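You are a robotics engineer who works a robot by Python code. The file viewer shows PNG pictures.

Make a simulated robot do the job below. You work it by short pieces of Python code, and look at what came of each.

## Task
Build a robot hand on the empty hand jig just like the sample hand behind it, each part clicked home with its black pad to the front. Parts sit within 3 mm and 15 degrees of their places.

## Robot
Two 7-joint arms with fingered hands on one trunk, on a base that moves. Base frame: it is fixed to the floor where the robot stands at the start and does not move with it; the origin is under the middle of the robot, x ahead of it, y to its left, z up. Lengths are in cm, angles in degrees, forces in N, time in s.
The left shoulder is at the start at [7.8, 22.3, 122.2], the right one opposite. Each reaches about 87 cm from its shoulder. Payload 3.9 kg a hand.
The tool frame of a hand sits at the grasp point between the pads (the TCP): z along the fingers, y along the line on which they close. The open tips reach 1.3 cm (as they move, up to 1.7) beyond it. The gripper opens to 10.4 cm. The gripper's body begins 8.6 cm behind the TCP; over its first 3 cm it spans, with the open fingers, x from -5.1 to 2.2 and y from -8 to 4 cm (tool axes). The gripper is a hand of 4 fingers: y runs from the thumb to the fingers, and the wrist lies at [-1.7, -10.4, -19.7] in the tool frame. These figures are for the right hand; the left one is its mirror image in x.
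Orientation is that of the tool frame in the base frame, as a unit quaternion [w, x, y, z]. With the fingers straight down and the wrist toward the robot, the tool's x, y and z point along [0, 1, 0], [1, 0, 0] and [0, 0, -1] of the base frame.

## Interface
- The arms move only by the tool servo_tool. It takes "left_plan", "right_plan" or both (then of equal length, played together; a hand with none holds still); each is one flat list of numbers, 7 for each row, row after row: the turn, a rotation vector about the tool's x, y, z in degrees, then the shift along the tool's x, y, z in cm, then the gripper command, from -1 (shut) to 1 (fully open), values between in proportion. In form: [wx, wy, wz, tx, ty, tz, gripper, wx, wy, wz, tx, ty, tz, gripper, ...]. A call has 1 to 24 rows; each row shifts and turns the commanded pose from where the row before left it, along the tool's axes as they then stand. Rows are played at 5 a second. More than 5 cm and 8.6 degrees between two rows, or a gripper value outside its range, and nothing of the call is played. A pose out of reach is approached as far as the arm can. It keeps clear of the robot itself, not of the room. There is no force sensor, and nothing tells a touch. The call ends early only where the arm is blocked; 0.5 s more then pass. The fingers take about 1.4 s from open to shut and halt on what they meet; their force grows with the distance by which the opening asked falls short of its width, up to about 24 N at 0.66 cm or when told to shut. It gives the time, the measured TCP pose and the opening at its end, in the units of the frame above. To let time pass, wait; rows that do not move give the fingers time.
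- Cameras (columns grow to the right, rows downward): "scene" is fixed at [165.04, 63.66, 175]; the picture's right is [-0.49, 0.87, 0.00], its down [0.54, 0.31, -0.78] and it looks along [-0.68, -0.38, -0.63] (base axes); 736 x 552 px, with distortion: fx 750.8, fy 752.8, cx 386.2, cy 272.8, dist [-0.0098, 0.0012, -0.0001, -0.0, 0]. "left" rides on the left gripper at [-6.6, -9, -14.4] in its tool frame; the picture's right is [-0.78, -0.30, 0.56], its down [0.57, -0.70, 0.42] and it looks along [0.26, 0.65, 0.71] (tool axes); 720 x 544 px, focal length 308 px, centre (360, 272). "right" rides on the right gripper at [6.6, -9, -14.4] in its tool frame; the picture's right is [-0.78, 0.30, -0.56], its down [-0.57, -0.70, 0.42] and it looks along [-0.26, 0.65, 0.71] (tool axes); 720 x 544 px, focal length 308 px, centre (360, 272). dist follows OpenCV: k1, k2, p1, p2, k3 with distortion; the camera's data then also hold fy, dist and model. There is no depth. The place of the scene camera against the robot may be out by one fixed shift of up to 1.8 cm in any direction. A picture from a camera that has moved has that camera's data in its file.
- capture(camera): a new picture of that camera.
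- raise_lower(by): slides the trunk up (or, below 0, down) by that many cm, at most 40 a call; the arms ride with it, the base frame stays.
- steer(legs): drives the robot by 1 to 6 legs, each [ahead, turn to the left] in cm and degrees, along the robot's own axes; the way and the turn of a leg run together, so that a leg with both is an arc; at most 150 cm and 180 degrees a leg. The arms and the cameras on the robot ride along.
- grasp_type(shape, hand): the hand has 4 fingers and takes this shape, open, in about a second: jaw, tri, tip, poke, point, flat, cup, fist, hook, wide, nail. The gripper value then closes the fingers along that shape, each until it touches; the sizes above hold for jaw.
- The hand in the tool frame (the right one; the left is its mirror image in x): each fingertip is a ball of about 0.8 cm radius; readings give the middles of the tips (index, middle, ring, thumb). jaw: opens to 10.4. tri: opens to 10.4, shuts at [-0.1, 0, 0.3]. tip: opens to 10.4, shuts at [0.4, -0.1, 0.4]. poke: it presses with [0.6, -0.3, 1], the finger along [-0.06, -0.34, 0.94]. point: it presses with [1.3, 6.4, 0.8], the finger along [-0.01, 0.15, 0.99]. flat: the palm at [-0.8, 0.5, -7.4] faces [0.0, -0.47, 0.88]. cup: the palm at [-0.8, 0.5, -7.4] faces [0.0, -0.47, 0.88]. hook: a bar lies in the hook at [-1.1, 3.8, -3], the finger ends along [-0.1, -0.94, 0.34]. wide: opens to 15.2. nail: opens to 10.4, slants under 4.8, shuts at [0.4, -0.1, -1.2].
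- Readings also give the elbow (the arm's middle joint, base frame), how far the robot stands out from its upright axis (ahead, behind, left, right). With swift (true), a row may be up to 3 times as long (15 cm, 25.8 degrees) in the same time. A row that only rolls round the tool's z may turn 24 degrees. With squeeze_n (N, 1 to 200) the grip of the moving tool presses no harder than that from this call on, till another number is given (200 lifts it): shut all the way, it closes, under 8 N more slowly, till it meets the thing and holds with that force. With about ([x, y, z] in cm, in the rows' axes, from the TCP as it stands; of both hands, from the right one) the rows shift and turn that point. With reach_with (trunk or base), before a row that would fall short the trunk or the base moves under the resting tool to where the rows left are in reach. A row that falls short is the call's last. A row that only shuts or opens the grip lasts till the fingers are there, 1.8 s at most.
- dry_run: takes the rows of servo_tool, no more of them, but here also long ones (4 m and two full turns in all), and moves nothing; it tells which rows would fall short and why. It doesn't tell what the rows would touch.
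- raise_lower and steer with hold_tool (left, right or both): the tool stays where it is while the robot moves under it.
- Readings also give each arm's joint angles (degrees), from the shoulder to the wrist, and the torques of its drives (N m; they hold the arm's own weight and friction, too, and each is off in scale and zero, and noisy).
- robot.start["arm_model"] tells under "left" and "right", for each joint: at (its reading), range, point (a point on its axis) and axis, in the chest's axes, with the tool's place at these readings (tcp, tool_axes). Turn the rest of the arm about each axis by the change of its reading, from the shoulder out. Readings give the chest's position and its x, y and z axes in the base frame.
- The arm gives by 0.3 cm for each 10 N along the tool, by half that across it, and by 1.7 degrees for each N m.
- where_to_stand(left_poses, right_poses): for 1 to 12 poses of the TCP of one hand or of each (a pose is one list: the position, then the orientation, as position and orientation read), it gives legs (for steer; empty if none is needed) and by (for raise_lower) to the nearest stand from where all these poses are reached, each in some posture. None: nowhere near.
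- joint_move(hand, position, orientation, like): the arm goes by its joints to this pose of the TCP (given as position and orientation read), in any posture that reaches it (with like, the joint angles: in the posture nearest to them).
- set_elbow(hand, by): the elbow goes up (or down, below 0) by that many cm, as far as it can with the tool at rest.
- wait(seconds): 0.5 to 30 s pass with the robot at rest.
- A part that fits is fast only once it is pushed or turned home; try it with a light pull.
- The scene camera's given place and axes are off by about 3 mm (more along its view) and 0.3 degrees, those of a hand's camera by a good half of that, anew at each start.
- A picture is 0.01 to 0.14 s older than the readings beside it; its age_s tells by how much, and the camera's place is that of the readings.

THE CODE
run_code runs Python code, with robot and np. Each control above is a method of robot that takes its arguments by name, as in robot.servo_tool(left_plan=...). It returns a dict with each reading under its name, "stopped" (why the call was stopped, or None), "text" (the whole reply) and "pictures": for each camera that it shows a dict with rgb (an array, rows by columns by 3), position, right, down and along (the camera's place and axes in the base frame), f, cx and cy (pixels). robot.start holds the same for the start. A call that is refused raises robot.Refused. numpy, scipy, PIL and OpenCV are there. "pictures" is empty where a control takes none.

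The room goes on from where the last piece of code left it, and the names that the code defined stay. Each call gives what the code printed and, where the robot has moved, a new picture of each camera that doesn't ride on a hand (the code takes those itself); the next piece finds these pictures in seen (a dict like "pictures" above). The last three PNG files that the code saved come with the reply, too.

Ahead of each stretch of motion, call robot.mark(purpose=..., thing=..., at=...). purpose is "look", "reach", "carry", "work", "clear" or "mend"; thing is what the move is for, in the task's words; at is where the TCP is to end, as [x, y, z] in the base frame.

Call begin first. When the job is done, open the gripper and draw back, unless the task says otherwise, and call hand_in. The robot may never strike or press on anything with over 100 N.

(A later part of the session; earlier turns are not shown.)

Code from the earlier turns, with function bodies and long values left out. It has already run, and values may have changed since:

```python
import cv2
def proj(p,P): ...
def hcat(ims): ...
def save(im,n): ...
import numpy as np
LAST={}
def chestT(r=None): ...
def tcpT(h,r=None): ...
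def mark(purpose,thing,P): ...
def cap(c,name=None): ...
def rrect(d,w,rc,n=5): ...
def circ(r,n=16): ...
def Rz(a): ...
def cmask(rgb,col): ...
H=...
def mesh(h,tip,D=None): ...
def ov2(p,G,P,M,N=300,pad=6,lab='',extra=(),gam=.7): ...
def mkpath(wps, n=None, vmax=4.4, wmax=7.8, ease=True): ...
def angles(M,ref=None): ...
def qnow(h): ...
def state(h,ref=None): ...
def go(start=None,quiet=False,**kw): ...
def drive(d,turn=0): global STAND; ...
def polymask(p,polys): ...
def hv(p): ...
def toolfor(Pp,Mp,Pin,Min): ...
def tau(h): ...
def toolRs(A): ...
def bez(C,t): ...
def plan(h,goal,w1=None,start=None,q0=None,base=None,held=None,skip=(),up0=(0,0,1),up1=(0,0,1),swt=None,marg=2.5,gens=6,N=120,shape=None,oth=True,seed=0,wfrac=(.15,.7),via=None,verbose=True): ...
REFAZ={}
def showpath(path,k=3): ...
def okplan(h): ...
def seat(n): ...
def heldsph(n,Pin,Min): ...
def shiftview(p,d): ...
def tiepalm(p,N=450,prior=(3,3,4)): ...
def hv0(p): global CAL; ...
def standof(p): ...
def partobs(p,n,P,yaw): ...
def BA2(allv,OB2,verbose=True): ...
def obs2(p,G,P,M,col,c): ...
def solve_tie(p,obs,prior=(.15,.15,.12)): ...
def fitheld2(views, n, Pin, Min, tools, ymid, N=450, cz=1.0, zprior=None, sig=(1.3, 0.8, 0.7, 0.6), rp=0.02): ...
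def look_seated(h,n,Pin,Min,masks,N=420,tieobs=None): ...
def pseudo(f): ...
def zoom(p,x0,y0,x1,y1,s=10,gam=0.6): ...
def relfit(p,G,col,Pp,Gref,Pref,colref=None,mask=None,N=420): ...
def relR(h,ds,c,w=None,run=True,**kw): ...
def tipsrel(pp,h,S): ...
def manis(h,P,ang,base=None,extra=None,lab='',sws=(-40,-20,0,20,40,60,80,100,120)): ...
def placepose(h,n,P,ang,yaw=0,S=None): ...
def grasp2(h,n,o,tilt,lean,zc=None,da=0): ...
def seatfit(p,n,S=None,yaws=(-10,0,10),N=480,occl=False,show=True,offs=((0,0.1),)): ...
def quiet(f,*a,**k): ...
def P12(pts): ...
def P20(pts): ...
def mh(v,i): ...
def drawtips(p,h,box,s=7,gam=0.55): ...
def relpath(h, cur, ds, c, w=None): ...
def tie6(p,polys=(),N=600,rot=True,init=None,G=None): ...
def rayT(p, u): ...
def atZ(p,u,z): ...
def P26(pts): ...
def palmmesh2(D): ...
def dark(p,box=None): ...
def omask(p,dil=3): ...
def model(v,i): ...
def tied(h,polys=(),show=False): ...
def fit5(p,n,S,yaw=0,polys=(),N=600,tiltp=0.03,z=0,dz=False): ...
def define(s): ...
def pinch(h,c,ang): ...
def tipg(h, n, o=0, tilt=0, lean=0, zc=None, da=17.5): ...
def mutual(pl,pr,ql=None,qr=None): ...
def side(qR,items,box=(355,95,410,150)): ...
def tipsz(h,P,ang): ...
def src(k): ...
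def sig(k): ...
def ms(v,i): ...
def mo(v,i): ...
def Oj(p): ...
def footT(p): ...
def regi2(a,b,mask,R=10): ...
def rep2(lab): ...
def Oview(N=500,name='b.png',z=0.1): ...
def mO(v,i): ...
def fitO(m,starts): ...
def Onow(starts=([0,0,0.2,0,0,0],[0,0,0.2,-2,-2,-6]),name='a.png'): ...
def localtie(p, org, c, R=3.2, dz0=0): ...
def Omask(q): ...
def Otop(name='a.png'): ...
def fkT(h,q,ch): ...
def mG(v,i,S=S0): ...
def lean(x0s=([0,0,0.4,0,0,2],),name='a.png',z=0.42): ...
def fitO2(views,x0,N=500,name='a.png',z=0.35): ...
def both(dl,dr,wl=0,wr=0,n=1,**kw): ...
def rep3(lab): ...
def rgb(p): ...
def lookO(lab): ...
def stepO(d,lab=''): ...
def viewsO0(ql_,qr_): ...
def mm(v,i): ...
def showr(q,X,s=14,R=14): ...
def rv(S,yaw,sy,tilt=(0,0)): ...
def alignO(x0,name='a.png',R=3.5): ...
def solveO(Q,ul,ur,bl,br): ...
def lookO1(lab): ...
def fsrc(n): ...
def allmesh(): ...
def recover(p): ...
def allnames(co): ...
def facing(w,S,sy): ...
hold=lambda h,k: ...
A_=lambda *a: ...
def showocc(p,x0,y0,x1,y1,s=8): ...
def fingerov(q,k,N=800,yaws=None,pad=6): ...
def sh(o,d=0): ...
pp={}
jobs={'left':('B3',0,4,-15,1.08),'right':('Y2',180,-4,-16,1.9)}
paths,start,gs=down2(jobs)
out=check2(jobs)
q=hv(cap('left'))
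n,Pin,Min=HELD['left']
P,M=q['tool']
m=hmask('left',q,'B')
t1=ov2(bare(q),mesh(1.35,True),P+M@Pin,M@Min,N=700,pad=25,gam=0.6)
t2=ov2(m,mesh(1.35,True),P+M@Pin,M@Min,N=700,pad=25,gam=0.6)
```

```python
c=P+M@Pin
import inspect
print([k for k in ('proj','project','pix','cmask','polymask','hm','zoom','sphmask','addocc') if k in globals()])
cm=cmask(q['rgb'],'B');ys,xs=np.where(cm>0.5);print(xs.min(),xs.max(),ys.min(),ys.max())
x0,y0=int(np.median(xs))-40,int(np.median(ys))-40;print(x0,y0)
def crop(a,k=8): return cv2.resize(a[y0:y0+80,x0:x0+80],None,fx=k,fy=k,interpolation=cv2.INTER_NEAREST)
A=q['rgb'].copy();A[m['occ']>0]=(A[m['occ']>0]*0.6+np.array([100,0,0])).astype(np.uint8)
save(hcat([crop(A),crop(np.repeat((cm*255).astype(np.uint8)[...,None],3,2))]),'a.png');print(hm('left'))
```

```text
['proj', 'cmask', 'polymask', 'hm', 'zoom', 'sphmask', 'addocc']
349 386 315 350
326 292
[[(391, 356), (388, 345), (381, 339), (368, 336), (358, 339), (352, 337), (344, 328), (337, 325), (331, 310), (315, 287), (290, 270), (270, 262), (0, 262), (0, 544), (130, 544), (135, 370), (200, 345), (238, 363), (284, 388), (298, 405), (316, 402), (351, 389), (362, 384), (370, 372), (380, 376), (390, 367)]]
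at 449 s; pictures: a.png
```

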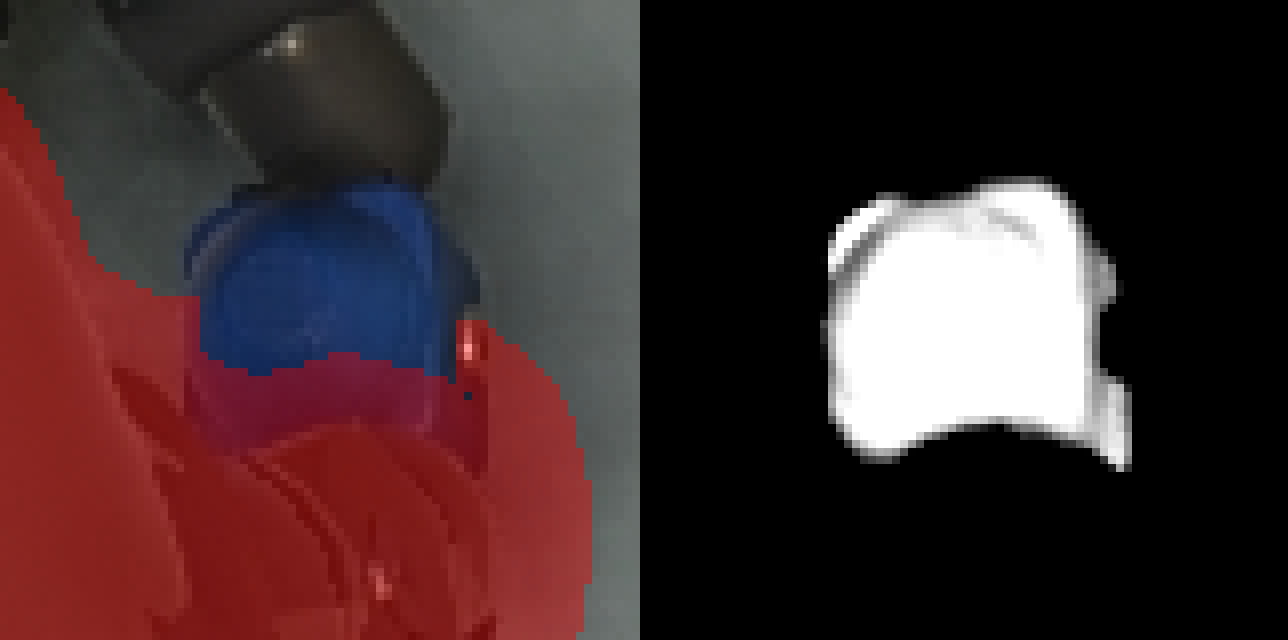

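```python
HMO={'left':[[(389,357),(386,350),(379,345),(370.4,343.5),(363,344.8),(356.5,348),(353,347.5),(346,341),(340,336),(335,320),(331,310),(315,287),(290,270),(270,262),(0,262),(0,544),(130,544),(135,370),(200,345),(238,363),(284,388),(298,405),(316,402),(351,389),(380,380),(390,370)]]}
hmask0=hmask;cmask0=cmask;SOFTB=[False]
def hmask(h,p,col):
    return polymask(p,[[(int(round(x)),int(round(y))) for x,y in pl] for pl in HMO[h]]) if h in HMO else hmask0(h,p,col)
def cmask(rgb,col):
    if col=='B' and SOFTB[0]:
        x=rgb.astype(np.float32);return np.clip(((x[...,2]-x[...,0])/(x[...,2]+x[...,0]+10)-0.05)/0.22,0,1)
    return cmask0(rgb,col)
SOFTB[0]=True
q=hv(cap('left'));P,M=q['tool'];v=out['left'][1];P0,M0=out['left'][0]['tool'];Pin=M0.T@(np.r_[v[:2],85.]-P0);Min=M0.T@Rz(v[2])
m=hmask('left',q,'B')
a,b,ts=fitH('left','B3',[m],Pin,Min,q['tool'],pri=(3,3,25,0.2,0.2,0.02),N=640);inhand('left','B3',a,b,Pin,Min)
cm=cmask(q['rgb'],'B');save(hcat(ts+[crop(np.repeat((cm*255).astype(np.uint8)[...,None],3,2))]),'a.png');SOFTB[0]=False
```

```text
held B3 d [ 0.2   0.26 -0.  ] [-2.   0.6  4.4] costs [(24, 4), (25, 3), (28, 0)] | bottom rel seat [ 35.2   12.2  -18.76] rot [ -3.5   0.3 131.6]
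 in hand: shift [ 0.19  0.31 -0.01] turn [ 0.8 -2.9 -3.9] tips in part [[1.61, -0.15, 0.95], [-1.57, -0.16, 1.58]]
at 449 s; pictures: a.png
```

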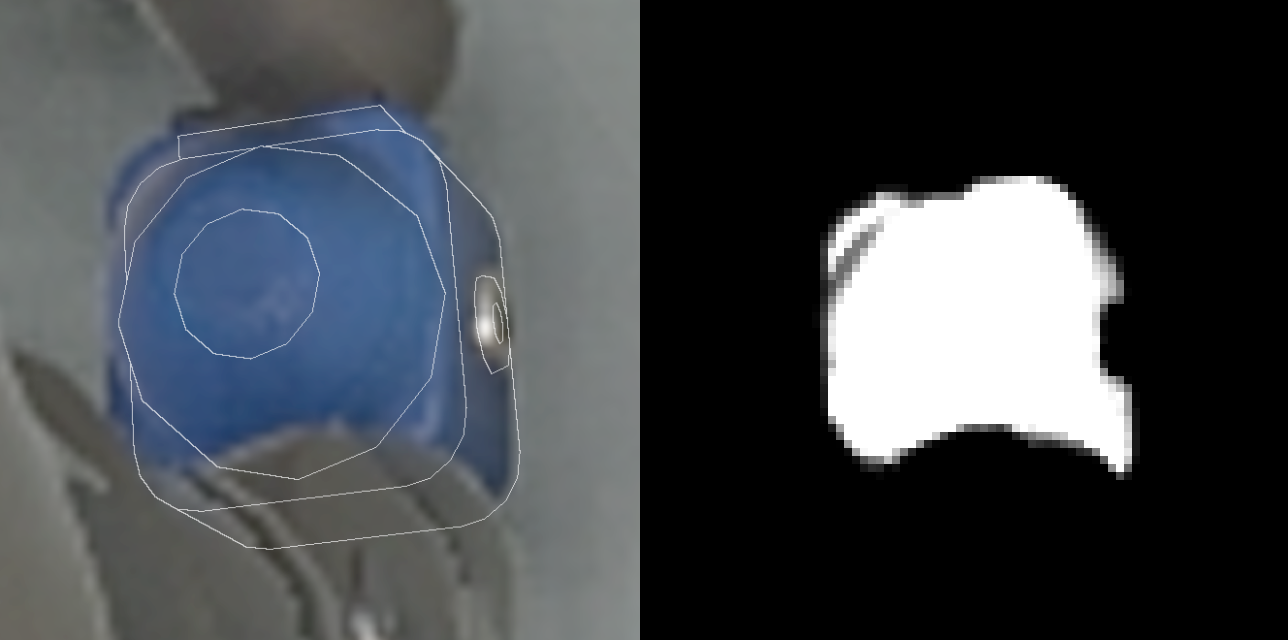

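```python
HELD['left']=('B3',a,b);REFAZ['left']=-27;REFAZ['right']=62
LL={}
for az in (-10,20,50):
    print('left',az);LL[az]=lift('left',(42.5,38.5,117.5),(az,5,-8),swt=110,marg=3.0,gens=8,verbose=False)
RR={}
for az,up in ((55,(48,9.5,101)),(30,(47,7.5,101)),(10,(46,7.5,102))):
    print('right',az);RR[az]=lift('right',up,(az,-6,-13),verbose=False)
```

```text
left -10
 left 11 rows err 0.01 comfort 19.0 end [  93.   52.  -95.  123. -124.   60.  -83.] sw 110.0 arm {'table': 4.5, 'wall': 3.7, 'card': 3.0, 'strut': 4.2} hand {'table': 0.27, 'loose': 1.46} held {'table': 0.8, 'loose': 5.0}
  drive {'card': 4.0}
left 20
 left 10 rows err 0.01 comfort 19.0 end [  91.   42.  -90.  119. -123.   82.  -54.] sw 106.0 arm {'table': 4.5, 'wall': 3.6, 'card': 3.0, 'strut': 4.2} hand {'table': 0.27, 'loose': 1.46} held {'table': 0.8, 'loose': 4.9}
  drive {'card': 4.0}
left 50
 left 14 rows err 0.02 comfort 19.0 end [  92.   32.  -91.  110. -113.   96.  -29.] sw 105.0 arm {'table': 4.5, 'wall': 3.4, 'card': 3.0, 'strut': 4.2} hand {'table': 0.27, 'loose': 1.46} held {'table': 0.8, 'loose': 4.9}
  drive {'card': 4.0}
right 55
 right 7 rows err 0.01 comfort 42.0 end [ 20.  84. -70. 102. -10.   8.  52.] sw 109.0 arm {'table': 4.3, 'wall': 2.9, 'sample': 2.6} hand {'table': 1.06} held {'table': 1.0, 'wall': 5.6, 'sample': 4.8}
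  drive {'sample': 2.9, 'wall': 4.4}
right 30
 right 8 rows err 0.01 comfort 34.0 end [ -0.  80. -50. 110. -10. -15.  62.] sw 100.0 arm {'table': 4.3, 'wall': 2.9, 'sample': 2.6} hand {'table': 1.06} held {'table': 1.0, 'wall': 5.6, 'sample': 4.8}
  drive {'sample': 5.3, 'wall': 5.4}
right 10
 right 11 rows err 0.01 comfort 26.0 end [ -8.  74. -42. 118.  -8. -38.  66.] sw 88.0 arm {'table': 4.3, 'wall': 2.9, 'sample': 2.6} hand {'table': 1.06} held {'table': 1.0, 'wall': 5.6, 'sample': 4.8}
  drive {}
at 449 s; pictures: none, as the robot has not moved
```

```python
pL,pR=pad2(LL[20][0],RR[10][0]);d=mutual(pL,pR);showpath(pL,2);showpath(pR,2)
if d.min()>5 and dry2(left=pL,right=pR):
    mark('carry',label('B3')+' and '+label('Y2'),pL[-1][0]);go(left=pL,right=pR)
    for h in ('left','right'): print(h,drvclear(h,qnow(h),chestT(),-23,held=HELD[h],w=2.0))
    ts=[]
    for h in ('left','right'):
        q=hv(cap(h));n,Pin,Min=HELD[h];P,M=q['tool'];ts.append(ov2(bare(q),mesh(H[n],n[1]=='3'),P+M@Pin,M@Min,N=600,pad=15,gam=0.6))
    save(hcat(ts),'a.png')
```

```text
arms apart: min 13.4 at row 1 end 21.1
(44,39,87|-28,9,-13) > (45,39,91|-25,9,-13) > (46,39,99|-10,11,-12) > (44,39,108|5,9,-9) > (42,39,116|17,6,-8) > (42,38,118|20,5,-8)
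(50,18,88|63,-9,-14) > (50,17,91|59,-9,-14) > (49,14,94|46,-8,-14) > (48,11,97|32,-7,-13) > (47,9,100|18,-7,-13) > (46,8,102|10,-6,-13)
dry: every row is in reach |  | 
left P[ 42.3   38.71 117.65] ang[19.8  5.1 -8. ] w2.12 sw107 q[  92.   42.  -91.  120. -122.   82.  -54.] zc145.7 {} err[-0.2   0.21  0.15] [-0.1  0.1 -0.2]
right P[ 46.41   7.49 102.05] ang[ 10.3  -6.  -13. ] w1.73 sw89 q[ -7.  74. -43. 117.  -8. -38.  67.] zc145.7 {} err[ 0.41 -0.01  0.05] [-0.  -0.   0.3]
left {'card': 4.0}
right {}
at 451 s; pictures: scene, a.png
```

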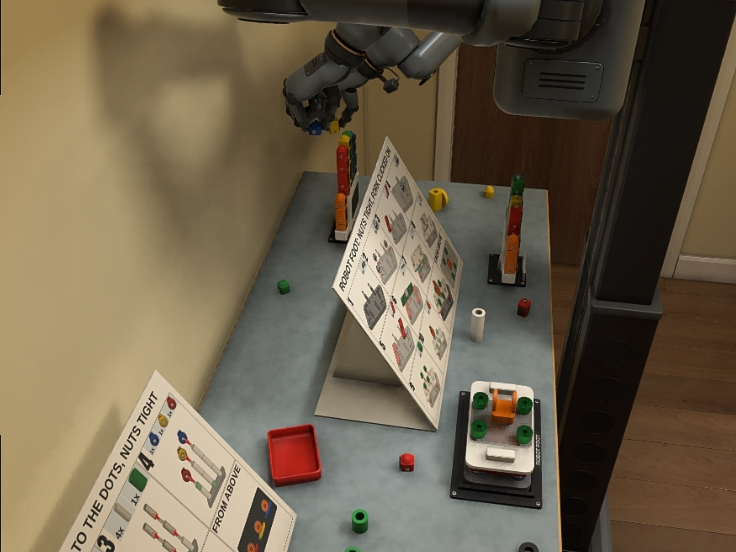

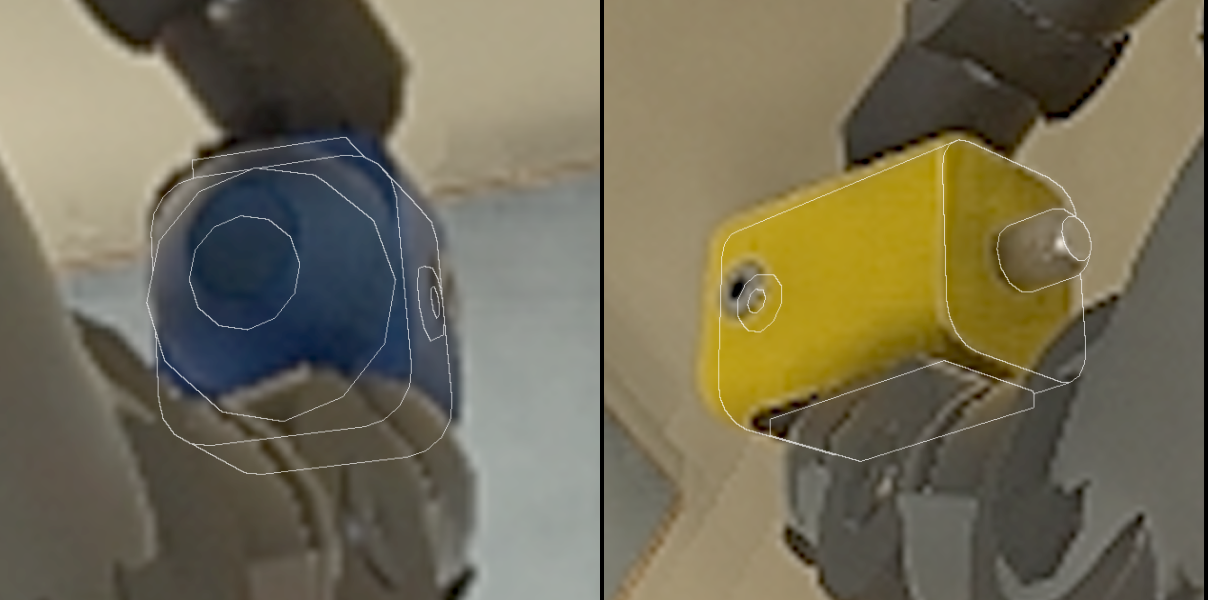

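```python
mark('carry',label('B3')+' and '+label('Y2'),tcpT('left')[0]-[21.2,0,0])
drive(-21.2)
print(chestT()[1].round(2))
refit(('right',),name='b.png')
q=hv(cap('left'));n,Pin,Min=HELD['left'];P,M=q['tool'];ft=np.array(LAST['left_fingertips']);print(ft[[0,3]],LAST['left_gripper_width'])
Z=zoom(q,335,300,405,370,s=14,gam=0.6);save(Z,'a.png')
```

```text
drive None [-19.6  41.4  -0.3] [-19.87  41.24 145.84] -0.54
left P[ 21.19  39.29 117.56] ang[20.2  5.1 -7.9] w2.11 sw107 q[  92.   42.  -91.  120. -122.   82.  -54.] zc145.8 {}
right P[ 25.43   8.12 102.14] ang[ 10.8  -5.8 -13. ] w1.73 sw89 q[ -7.  74. -43. 117.  -8. -38.  66.] zc145.8 {}
[-19.87  41.24 145.84]
held Y2 d [ 0.13 -0.06 -0.06] [4.  2.5 4. ] costs [(34, 4), (34, 4), (37, 6)] | bottom rel seat [ 17.01 -23.43  -2.35] rot [ 3.5  4.8 28.6]
 in hand: shift [ 0.23 -0.16 -0.1 ] turn [-4.  -1.7 -4.4] tips in part [[-1.32, -0.1, 1.87], [1.94, -0.3, 1.78]]
[[-0.8   1.51  0.36]
 [-0.13 -1.56  0.22]] 2.11
at 454 s; pictures: scene, b.png, a.png
```

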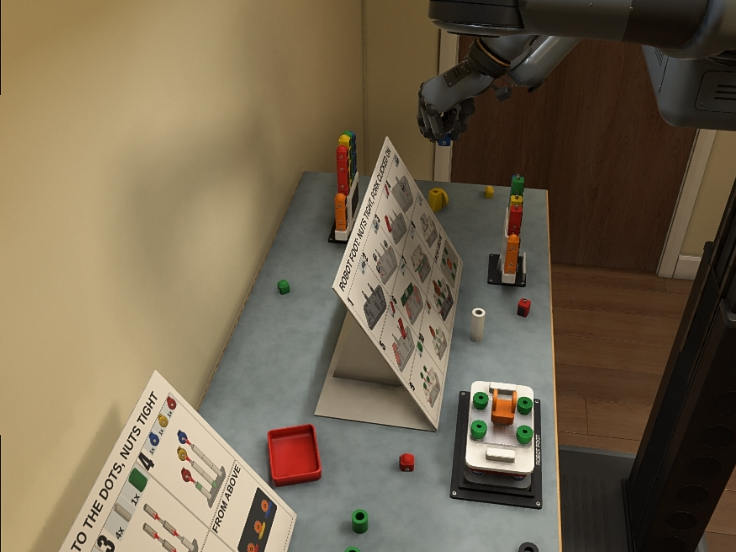

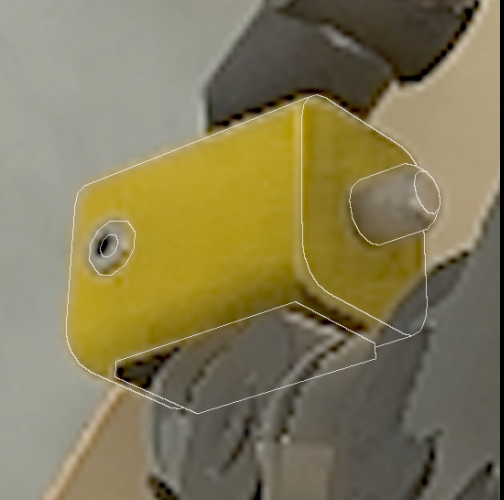

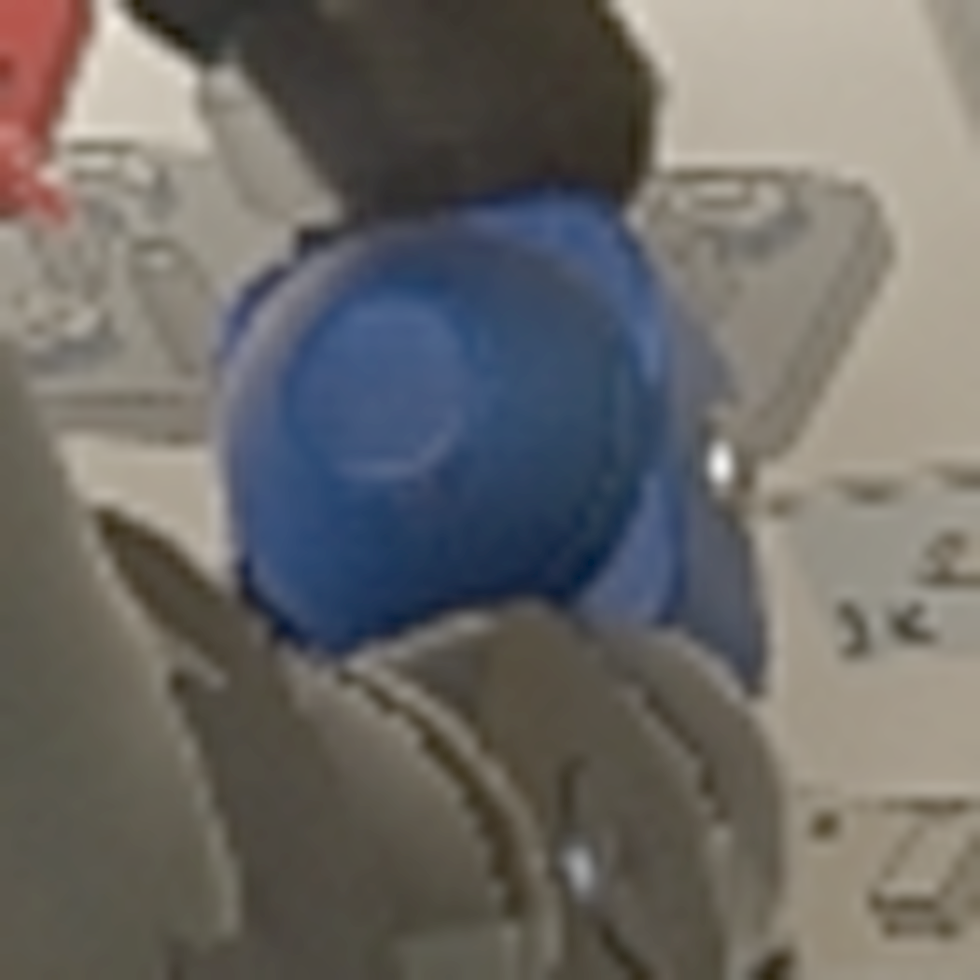

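```python
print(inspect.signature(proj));G=mesh(1.35,True);V=G['V']
top=V[np.abs(V[:,2]-1.35)<0.2];print(sorted(set(np.round(V[:,2],2))));s=V[(np.abs(V[:,2]-1.35)<1e-3)&(V[:,0]>0.5)&(V[:,1]>0.5)];print(np.unique(s.round(2),axis=0))
print(G['nr'],len(G['C']) if hasattr(G['C'],'__len__') else G['C'])
print(proj(q,(P+M@Pin)[None]))
```

```text
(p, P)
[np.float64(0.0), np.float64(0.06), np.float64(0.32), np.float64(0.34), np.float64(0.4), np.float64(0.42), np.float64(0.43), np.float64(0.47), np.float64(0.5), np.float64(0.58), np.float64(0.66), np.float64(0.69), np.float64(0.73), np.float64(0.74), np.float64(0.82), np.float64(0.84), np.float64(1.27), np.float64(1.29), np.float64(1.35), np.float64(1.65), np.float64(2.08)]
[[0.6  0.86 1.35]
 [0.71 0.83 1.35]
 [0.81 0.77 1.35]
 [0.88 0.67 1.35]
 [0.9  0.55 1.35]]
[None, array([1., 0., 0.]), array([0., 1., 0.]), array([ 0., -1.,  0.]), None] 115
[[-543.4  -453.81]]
at 454 s; pictures: none, as the robot has not moved
```

```python
define('''
def pixT(p,X):
    Y=(np.atleast_2d(X)-camT(p))@axesT(p);return np.c_[p['cx']+p['f']*Y[:,0]/Y[:,2],p['cy']+p['f']*Y[:,1]/Y[:,2]]
def rrect(z,a=0.93,b=0.89,r=0.33,n=14):
    out=[]
    for k,(sx,sy) in enumerate(((1,1),(-1,1),(-1,-1),(1,-1))):
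        t=np.radians(np.linspace(0,90,n)+90*k);out.append(np.c_[sx*(a-r)+r*np.cos(t),sy*(b-r)+r*np.sin(t),np.full(n,z)])
    C=np.vstack(out+[out[0][:1]]);return C
def circ(r,z,n=60):
    t=np.linspace(0,2*np.pi,n);return np.c_[r*np.cos(t),r*np.sin(t),np.full(n,z)]
def pdist(u,C):
    a,b=C[:-1],C[1:];d=b-a;t=np.clip(((u-a)*d).sum(1)/np.maximum((d*d).sum(1),1e-9),0,1);e=u-(a+t[:,None]*d);j=np.argmin((e*e).sum(1));return np.sign(d[j,0]*e[j,1]-d[j,1]*e[j,0])*np.hypot(*e[j])
def curvefit(h,q,items,Pin,Min,zc=1.1,pri=(0.3,0.3,0.1,8,8,8),sd=0.5):
    # items: [(3D polyline in the part, [pixels])]; priors are in the part's axes
    from scipy.optimize import least_squares
    P,M=q['tool'];c0=Pin+Min@[0,0,zc]
    def inh(v):
        Rm=Min@Rot.from_rotvec(v[3:],degrees=True).as_matrix();return c0+Min@v[:3]-Rm@np.array([0,0,zc]),Rm
    def res(v):
        a,b=inh(v);r=[]
        for C,us in items:
            U=pixT(q,P+(a+C@b.T)@M.T)
            for u in us: r+=list((np.array(u)-U[0])/sd) if len(C)==1 else [pdist(np.array(u,float),U)/sd]
        return np.r_[r,v/np.array(pri)]
    s=least_squares(res,np.zeros(6),x_scale=[0.1]*3+[2]*3,diff_step=None);a,b=inh(s.x);cov=np.linalg.inv(s.jac.T@s.jac)
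    print('curvefit d',s.x[:3].round(2),s.x[3:].round(1),'sd',np.sqrt(np.diag(cov)).round(2),'rms px',(np.sqrt(np.mean(s.fun[:-6]**2))*sd).round(2));return a,b
''')
zz=lambda L:[(335+x/14-0.5,300+y/14-0.5) for x,y in L]
h_=1.35
itB=[(circ(0.39,h_+0.73),zz([(385,295),(470,380),(440,455),(380,477),(325,455),(295,390),(320,325),(440,315)])),
(circ(0.87,h_),zz([(655,430),(635,340),(610,560),(645,490)])),
(rrect(h_-0.03),zz([(682,560),(677,480),(665,340),(640,265),(520,200),(570,195),(222,330),(245,290),(283,262),(238,580),(272,640)])),
(rrect(0.04,0.96,0.92),zz([(735,380),(760,580),(767,660)])),
(np.array([[0,0.97,0.58]]),zz([(728,470)]))]
for sy in (1,-1):
    itB[-1]=(np.array([[0,0.95*sy,0.58]]),zz([(728,470)]));print(sy,pixT(q,P+M@(Pin+Min@itB[-1][0][0])).round(1),itB[-1][1])
print(V[(V[:,2]>0.05)&(V[:,2]<0.07)].max(0))
```

```text
1 [[354.  338.9]] [(386.5, 333.07142857142856)]
-1 [[384.7 334.8]] [(386.5, 333.07142857142856)]
[0.96 0.92 0.06]
at 454 s; pictures: none, as the robot has not moved
```

```python
a,b=curvefit('left',q,itB,Pin,Min,pri=(0.3,0.3,0.15,10,10,10));inhand('left','B3',a,b,Pin,Min)
print('tool angles when upright',angles(Rz(180)@b.T,199).round(1))
save(ov2(bare(q),mesh(1.35,True),P+M@a,M@b,N=800,pad=12,gam=0.6),'a.png')
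```

```text
curvefit d [ 0.09 -0.13  0.21] [-1.4  4.3  2.7] sd [0.03 0.02 0.09 0.68 1.02 1.17] rms px 0.55
 in hand: shift [-0.2  -0.08 -0.16] turn [-1.4  4.3  2.7] tips in part [[1.54, -0.08, 0.85], [-1.58, -0.27, 1.2]]
tool angles when upright [197.7   6.8 -12.8]
at 454 s; pictures: a.png
```

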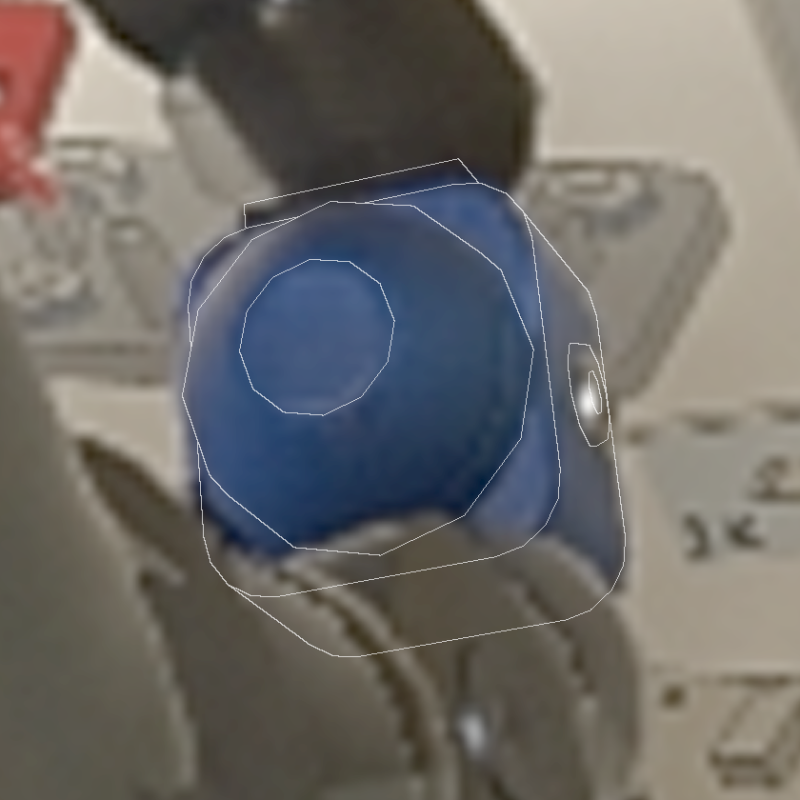

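```python
HELD['left']=('B3',a,b);REFPIC['left']=(q,a,b)
define('''
def asif(names):
    # for planning: pretend these parts are built; returns a function that undoes it
    T_=dict(TOPS);B_=dict(BUILT)
    for n in names: BUILT[n]=(seat(n),0.);TOPS[n[0]]+=H[n]
    def undo(): TOPS.update(T_);BUILT.clear();BUILT.update(B_)
    return undo
def placeclr(h,azref,ws=(2.0,3.4)):
    n,Pin,Min=HELD[h];P,M=toolfor(seat(n),Rz(180),Pin,Min);print(h,n,P.round(1),angles(M,azref).round(1),[round(float(hclear(h,P,M,w,'tip',skip=(n,))['built']),2) for w in ws]);return P,M
''')
placeclr('left',199);placeclr('right',-19)
u=asif(['Y2']);placeclr('left',199);u()
u=asif(['B3']);placeclr('right',-19);u()
REFAZ['left']=20;REFAZ['right']=10
pR=carryplan('right',hover=3.8,azref=-19,oth=False)
qs=simcheck('right',qnow('right'),pR,chestT(),(*tcpT('right'),2.),skip=('Y2',),held=HELD['right']);mutual(None,pR)
```

```text
left B3 [  8.5  26.4 104.8] [197.7   6.8 -12.8] [0.15, 0.53]
right Y2 [  8.1  31.6 104.5] [-19.  -11.  -16.1] [0.79, 1.1]
left B3 [  8.5  26.4 104.8] [197.7   6.8 -12.8] [0.15, 0.53]
right Y2 [  8.1  31.6 104.5] [-19.  -11.  -16.1] [0.79, 1.1]
plan right 9 rows cost 14.0 {'err': 0.01, 'arm': 1.7, 'hand': 0.13, 'handmin': 1.71, 'comfort': 15.0, 'sw': -8.0, 'len': 31.0} [ -18.   23.  -70.  125.  -59. -100.   68.]
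   from [ 11.  -6. -13.] to [-19. -11. -16.]
(24,10,102|10,-9,-14) > (21,17,104|5,-15,-16) > (18,24,106|-6,-17,-17) > (13,30,108|-17,-14,-16) > (8,32,108|-19,-11,-16)
 right 9 rows err 0.0 comfort 15.0 end [ -18.   23.  -70.  126.  -59. -100.   68.] sw -8.0 arm {'built': 3.2, 'self': 1.7} hand {'built': 1.94} held {'built': 1.5}
arms apart: min 5.0 at row 6 end 6.6
at 454 s; pictures: none, as the robot has not moved
```

```python
best=None
for sw in (-20,10):
    p=carryplan('right',hover=3.8,azref=-19,oth=False,swt=sw,gens=8)
    n,Pin,Min=HELD['right'];Pt,Mt=toolfor(seat(n),Rz(180),Pin,Min)
    qs=simcheck('right',qnow('right'),p+[(Pt,Mt,0)],chestT(),(*tcpT('right'),2.),skip=('Y2',),held=HELD['right']);dry2(right=p+[(Pt+[0,0,2],Mt,0),(Pt,Mt,0)]);pp[sw]=p
nL,PinL,MinL=HELD['left']
for up,az in (((21,40,117.5),190),((21,44,117.5),190),((18,48,116),190),((21,42,117.5),110)):
    p=plan('left',(np.array(up,float),np.array([az,6.,-10.])),w1=2,start=(*state('left',20)[:2],2.0),held=heldsph(nL,PinL,MinL),skip=('B3',),oth=False,verbose=False,gens=4);p=[(P_,M_,0) for P_,M_,w in p]
    simcheck('left',qnow('left'),p,chestT(),(*tcpT('left'),2.),skip=('B3',),held=HELD['left']);mutual(*pad2(p,pp[-20]));pp[(up,az)]=p
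```

```text
plan right 9 rows cost 14.4 {'err': 0.01, 'arm': 1.7, 'hand': 0.12, 'handmin': 1.71, 'comfort': 17.0, 'sw': -16.0, 'len': 32.0} [-25.  19. -66. 125. -64. -94.  64.]
   from [ 11.  -6. -13.] to [-19. -11. -16.]
(24,9,103|12,-9,-13) > (21,16,104|10,-19,-14) > (18,24,107|-3,-21,-16) > (13,30,108|-16,-15,-17) > (8,32,108|-19,-11,-16)
 right 10 rows err 0.0 comfort 17.0 end [-25.  21. -65. 119. -62. -91.  70.] sw -15.0 arm {'built': 3.3, 'self': 1.7} hand {'built': 0.79} held {'built': 0.0}
dry: every row is in reach | 
plan right 9 rows cost 16.8 {'err': 0.01, 'arm': 1.7, 'hand': 0.17, 'handmin': 1.7, 'comfort': 9.0, 'sw': -0.0, 'len': 31.0} [ -11.   27.  -74.  126.  -54. -106.   72.]
   from [ 11.  -6. -13.] to [-19. -11. -16.]
(24,9,103|9,-7,-14) > (21,16,105|3,-11,-17) > (18,23,107|-6,-13,-18) > (12,30,109|-15,-12,-17) > (8,32,108|-19,-11,-16)
 right 10 rows err 0.01 comfort 9.0 end [ -12.   28.  -73.  121.  -52. -101.   77.] sw -0.0 arm {'built': 4.1, 'self': 1.7} hand {'built': 0.79} held {'built': 0.0}
dry: every row is in reach | 
 left 23 rows err 0.01 comfort 7.0 end [ 70.  28. -72.  77. -77. 101.  77.] sw 79.0 arm {} hand {} held {}
arms apart: min 6.7 at row 17 end 8.0
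 left 23 rows err 0.01 comfort 8.0 end [ 69.  35. -73.  83. -76. 101.  75.] sw 82.0 arm {} hand {} held {}
arms apart: min 7.4 at row 6 end 8.7
 left 23 rows err 0.01 comfort 10.0 end [ 65.  44. -74.  94. -77.  98.  76.] sw 83.0 arm {} hand {} held {}
arms apart: min 7.3 at row 6 end 8.2
 left 13 rows err 0.01 comfort 7.0 end [ 85.  28. -87.  94. -94. 108.  16.] sw 97.0 arm {} hand {} held {}
arms apart: min 9.9 at row 12 end 9.9
at 454 s; pictures: scene
```

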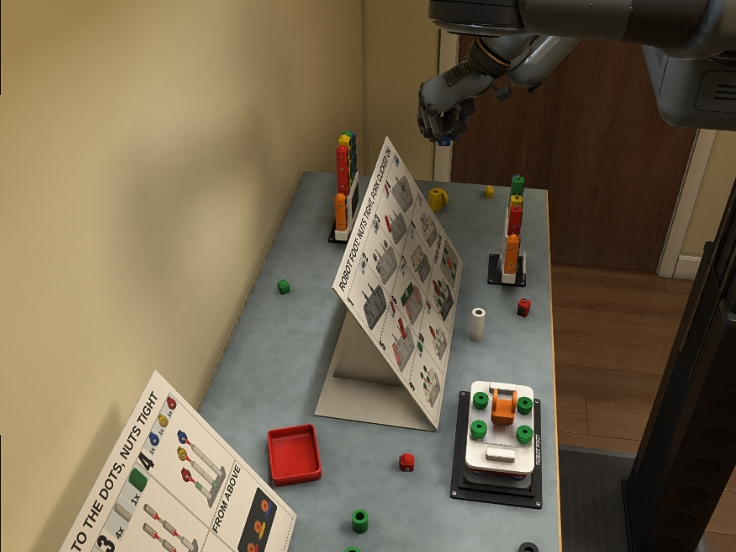

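```python
pR=pp[-20];s=state('left',20)
pL=[(P_,M_,0) for P_,M_,w in mkpath([(s[0],s[1],2.),(np.array([21,42,117.]),np.array([78.,6,-9]),2.)],n=len(pR))]
simcheck('left',qnow('left'),pL,chestT(),(*tcpT('left'),2.),skip=('B3',),held=HELD['left']);d=mutual(pL,pR)
if d.min()>5 and dry2(left=pL,right=pR):
    mark('carry',label('Y2'),pR[-1][0]);go(left=pL,right=pR);REFAZ.update(left=78,right=-19)
    refit(('right',),name='b.png');cur=locate('right',use=())
```

```text
left 9 rows err 0.01 comfort 10.0 end [  85.   32.  -86.  105. -108.  105.   -9.] sw 98.0 arm {} hand {} held {}
arms apart: min 5.6 at row 6 end 8.1
dry: every row is in reach |  | 
left P[ 21.26  41.84 116.93] ang[78.   6.1 -8.8] w2.11 sw105 q[  92.   32.  -92.  105. -102.  100.   -8.] zc145.5 {} err[ 0.26 -0.16 -0.07] [-0.1  0.2 -0. ]
right P[  8.26  31.35 108.28] ang[-19.  -11.2 -16. ] w1.7 sw-15 q[-25.  20. -66. 126. -64. -94.  64.] zc145.5 {'self': 1.5} err[ 0.15 -0.25 -0.  ] [ 0.  -0.2  0. ]
held Y2 d [ 0.01  0.04 -0.02] [ 0.3  3.4 -4.7] costs [(102, -5), (103, -5), (114, -2)] | bottom rel seat [ 0.18 -0.26  3.77] rot [2.9 0.7 5. ]
 in hand: shift [ 0.08 -0.02 -0.05] turn [-2.8 -0.9  5. ] tips in part [[-1.32, 0.09, 1.8], [1.84, -0.37, 1.68]]
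tie [ 0.01  0.12 -0.15] [-0.  -0.  -0.1] sd [0.07 0.08 0.12] {'jfl': [0.2, 0.2], 'O3': [0.3, -0.1], 'R1': [-0.2, 0.2], 'G2': [0.5, 0.1], 'palm': [-3.9, -0.5]} tool [  8.28  31.37 108.08]
 foot [ 0.19 -0.14  3.62] rot [2.9 0.7 4.9]
at 456 s; pictures: scene, b.png, a.png
```

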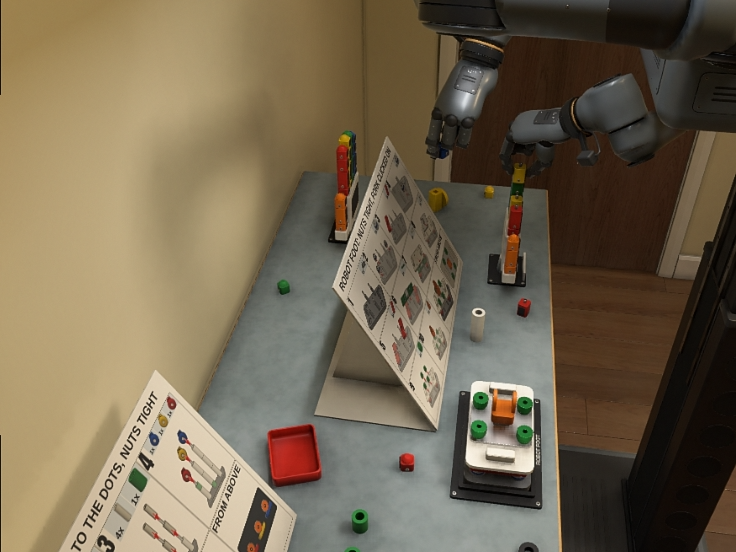

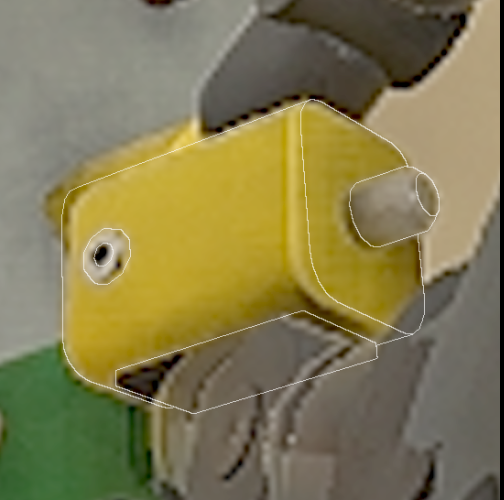

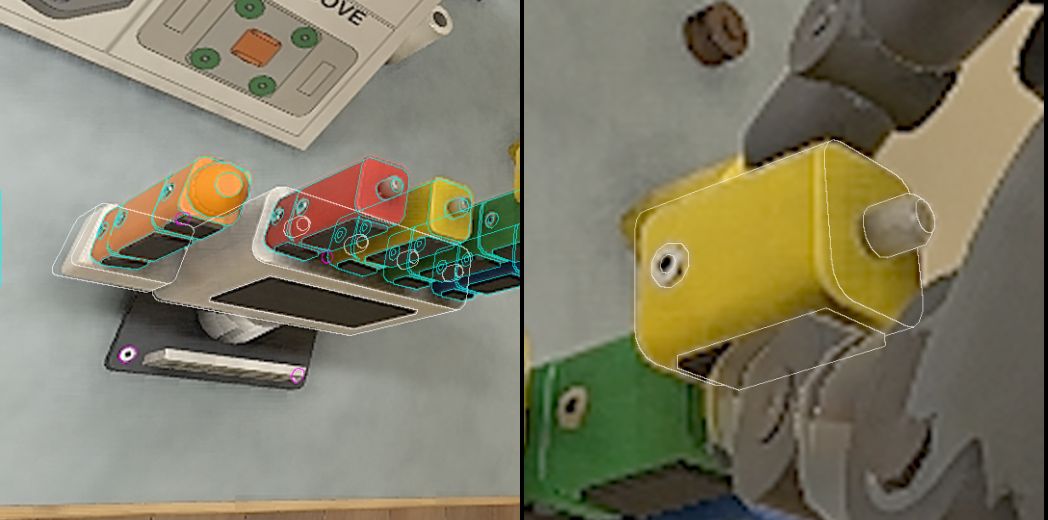

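```python
q=hv(cap('right'));n,Pin,Min=HELD['right'];P,M=q['tool']
u=pixT(q,P+M@(Pin+Min@[0,0,1.5]))[0];x0,y0=int(u[0])-38,int(u[1])-35;print(x0,y0)
save(zoom(q,x0,y0,x0+80,y0+70,s=14,gam=0.7),'a.png')
G=mesh(2.9);V=G['V'];print(sorted(set(np.round(V[:,2],2).tolist())));print(V[(V[:,2]>0.05)&(V[:,2]<0.07)].max(0),V[np.abs(V[:,2]-2.9)<1e-3].max(0),V[V[:,2]>3.3].max(0),V[V[:,0]>1.05].min(0),V[V[:,0]>1.05].max(0))
```

```text
308 296
[0.0, 0.06, 0.34, 0.36, 0.4, 0.44, 0.45, 0.49, 0.52, 0.6, 0.68, 0.71, 0.75, 0.76, 0.84, 0.86, 2.5, 2.84, 2.9, 3.42, 3.54]
[0.96 0.92 0.06] [0.9  0.85 2.9 ] [0.3  0.3  3.54] [ 1.1  -0.58  0.4 ] [1.1  0.58 2.5 ]
at 456 s; pictures: a.png
```

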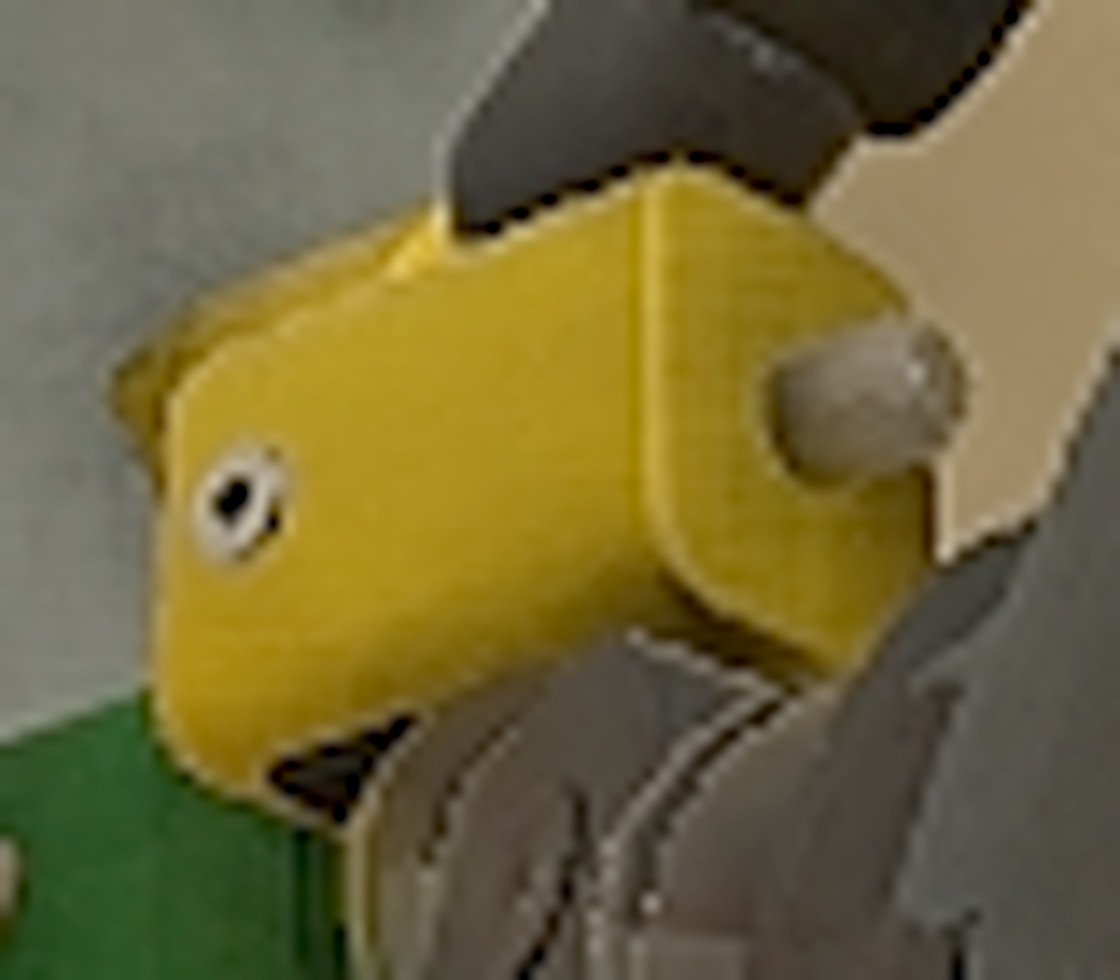

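```python
define('''
def silline(q,Pin,Min,h,us):
    # the upright edge of the part that forms its outline near these pixels
    P,M=q['tool'];R_=rrect(0,0.96,0.92)[:-1];c=Min.T@(M.T@(camT(q)-P)-Pin);d=R_[:,:2]-c[:2];an=np.unwrap(np.arctan2(d[:,1],d[:,0]));L=[np.array([R_[j]+[0,0,0.06],R_[j]+[0,0,h-0.06]]) for j in (an.argmin(),an.argmax())]
    return min(L,key=lambda C:abs(pdist(np.mean(us,0),pixT(q,P+(Pin+C@Min.T)@M.T))))
def nearpt(q,Pin,Min,Xs,u):
    P,M=q['tool'];Xs=np.array(Xs,float);return Xs[[np.linalg.norm(pixT(q,P+(Pin+Xs@Min.T)@M.T)-u,axis=1).argmin()]]
''')
zz=lambda L:[(x0+x/14-0.5,y0+y/14-0.5) for x,y in L]
sv=zz([(300,315),(380,280),(520,228),(620,185)]);rv=zz([(235,500)])
it=[(rrect(2.87),zz([(650,200),(650,350),(652,500),(680,575),(740,620),(810,655)])),(rrect(2.87,0.94,0.9),zz([(720,172),(790,205),(880,275),(935,500),(935,540)])),
(rrect(0.04,0.95,0.91),zz([(165,450),(158,560),(155,680),(185,755),(235,797),(190,370)])),(silline(q,Pin,Min,2.9,sv),sv),(nearpt(q,Pin,Min,[[0,0.97,0.6],[0,-0.97,0.6]],rv[0]),rv),(np.array([[0,0,3.54]]),zz([(935,375)]))]
a,b=curvefit('right',q,it,Pin,Min,zc=1.8,pri=(0.15,0.2,0.12,6,6,6));inhand('right','Y2',a,b,Pin,Min)
save(ov2(bare(q),mesh(2.9),P+M@a,M@b,N=700,pad=12,gam=0.6),'c.png')
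HELD['right']=('Y2',a,b);REFPIC['right']=(q,a,b);cur=locate('right',use=())
k=scenecheck('right',cur,refs=('R','G'),apply=False)
```

```text
curvefit d [ 0.12 -0.15  0.1 ] [ 6.4  2.3 -3.4] sd [0.04 0.07 0.05 0.56 0.46 1.48] rms px 0.39
 in hand: shift [-0.1  -0.   -0.08] turn [ 6.4  2.3 -3.4] tips in part [[-1.44, 0.13, 1.62], [1.74, -0.14, 1.67]]
tie [ 0.01  0.12 -0.15] [ 0.   0.  -0.1] sd [0.07 0.08 0.12] {'jfl': [0.2, 0.2], 'O3': [0.3, -0.1], 'R1': [-0.2, 0.2], 'G2': [0.5, 0.0], 'palm': [-3.7, -0.5]} tool [  8.28  31.37 108.08]
 foot [ 0.14 -0.2   3.73] rot [-3.4 -1.9  1.5]
scene ties [[-0.08, -0.17], [-0.06, -0.35]] part [-0.03  0.07] -> along ray 0.0 [ 0. -0. -0.] left over [-0.03  0.07]
at 456 s; pictures: c.png, a.png, b.png
```

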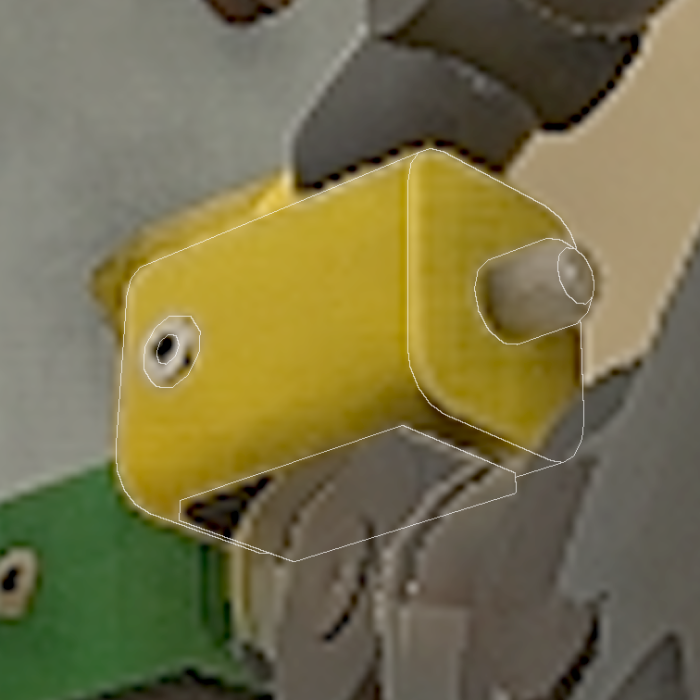

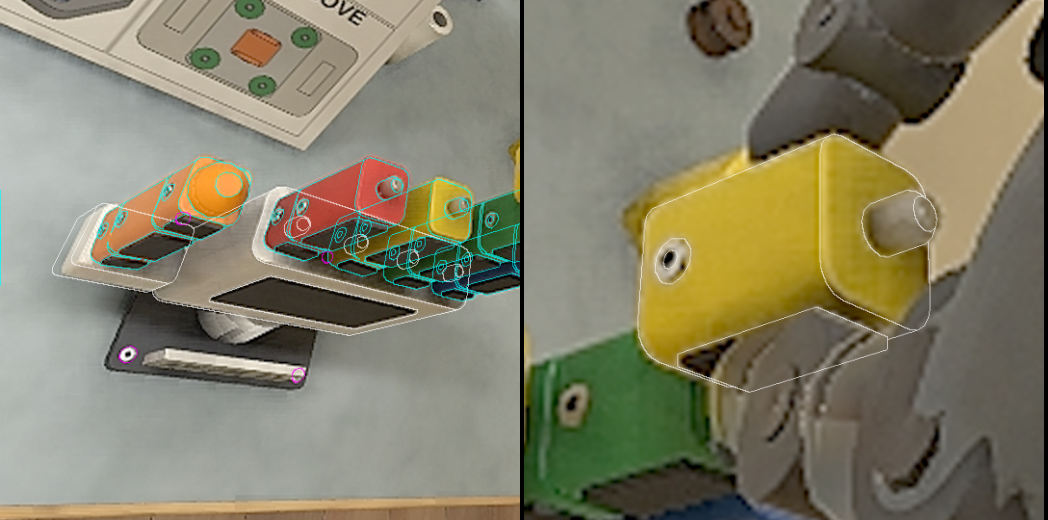

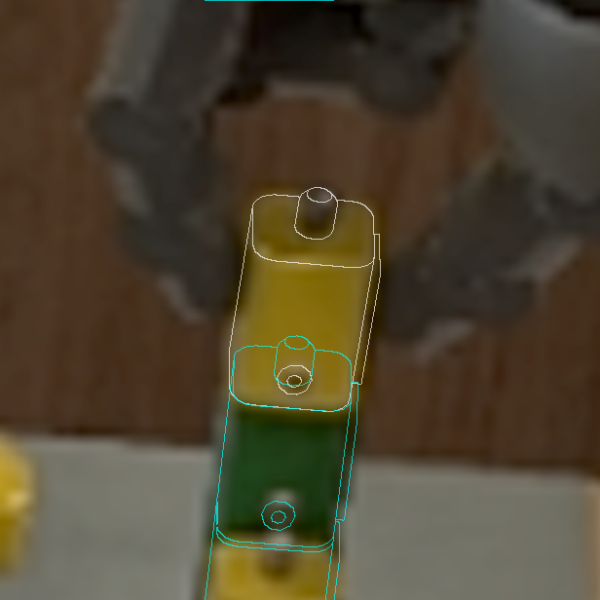

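```python
pR=overpath('right',cur,z=0.92)
simcheck('right',qnow('right'),pR,chestT(),(*cur,2.),skip=('Y2',),held=HELD['right'])
if dry2(right=pR):
    go(start={'right':cur},right=pR,quiet=True)
    cur=locate('right',use=(0,1),z=True)
```

```text
right 4 rows err 0.0 comfort 19.0 end [-26.  20. -63. 123. -60. -90.  68.] sw -15.0 arm {'built': 4.3, 'self': 2.1} hand {'built': 0.83} held {'built': 0.6}
dry: every row is in reach | 
track Y2 [[-0.0, -0.1], [0.2, -0.0]] -> [-0. -0.  0.] [-0.4 -0.   0. ] foot moved [-0.   -0.01  0.  ]
tie [-0.03  0.13  0.04] [-0.4  0.  -0.7] sd [0.08 0.08 0.14] {'jfl': [-0.3, -0.6], 'jfr': [3.7, 1.0], 'O3': [0.2, -0.0], 'R1': [-0.3, 0.0]} tool [  7.98  31.63 105.43]
 foot [-0.23  0.17  1.09] rot [-0.   0.3 -0.5]
 foot at z 1.08742544301046 is off [-0.38  0.25] | part edge [-0.02 -0.07] 5.7 20 parent edge [ 0.13 -0.15] 0.8 25 per cm of z [-0.54  0.97]
at 457 s; pictures: scene, a.png
```

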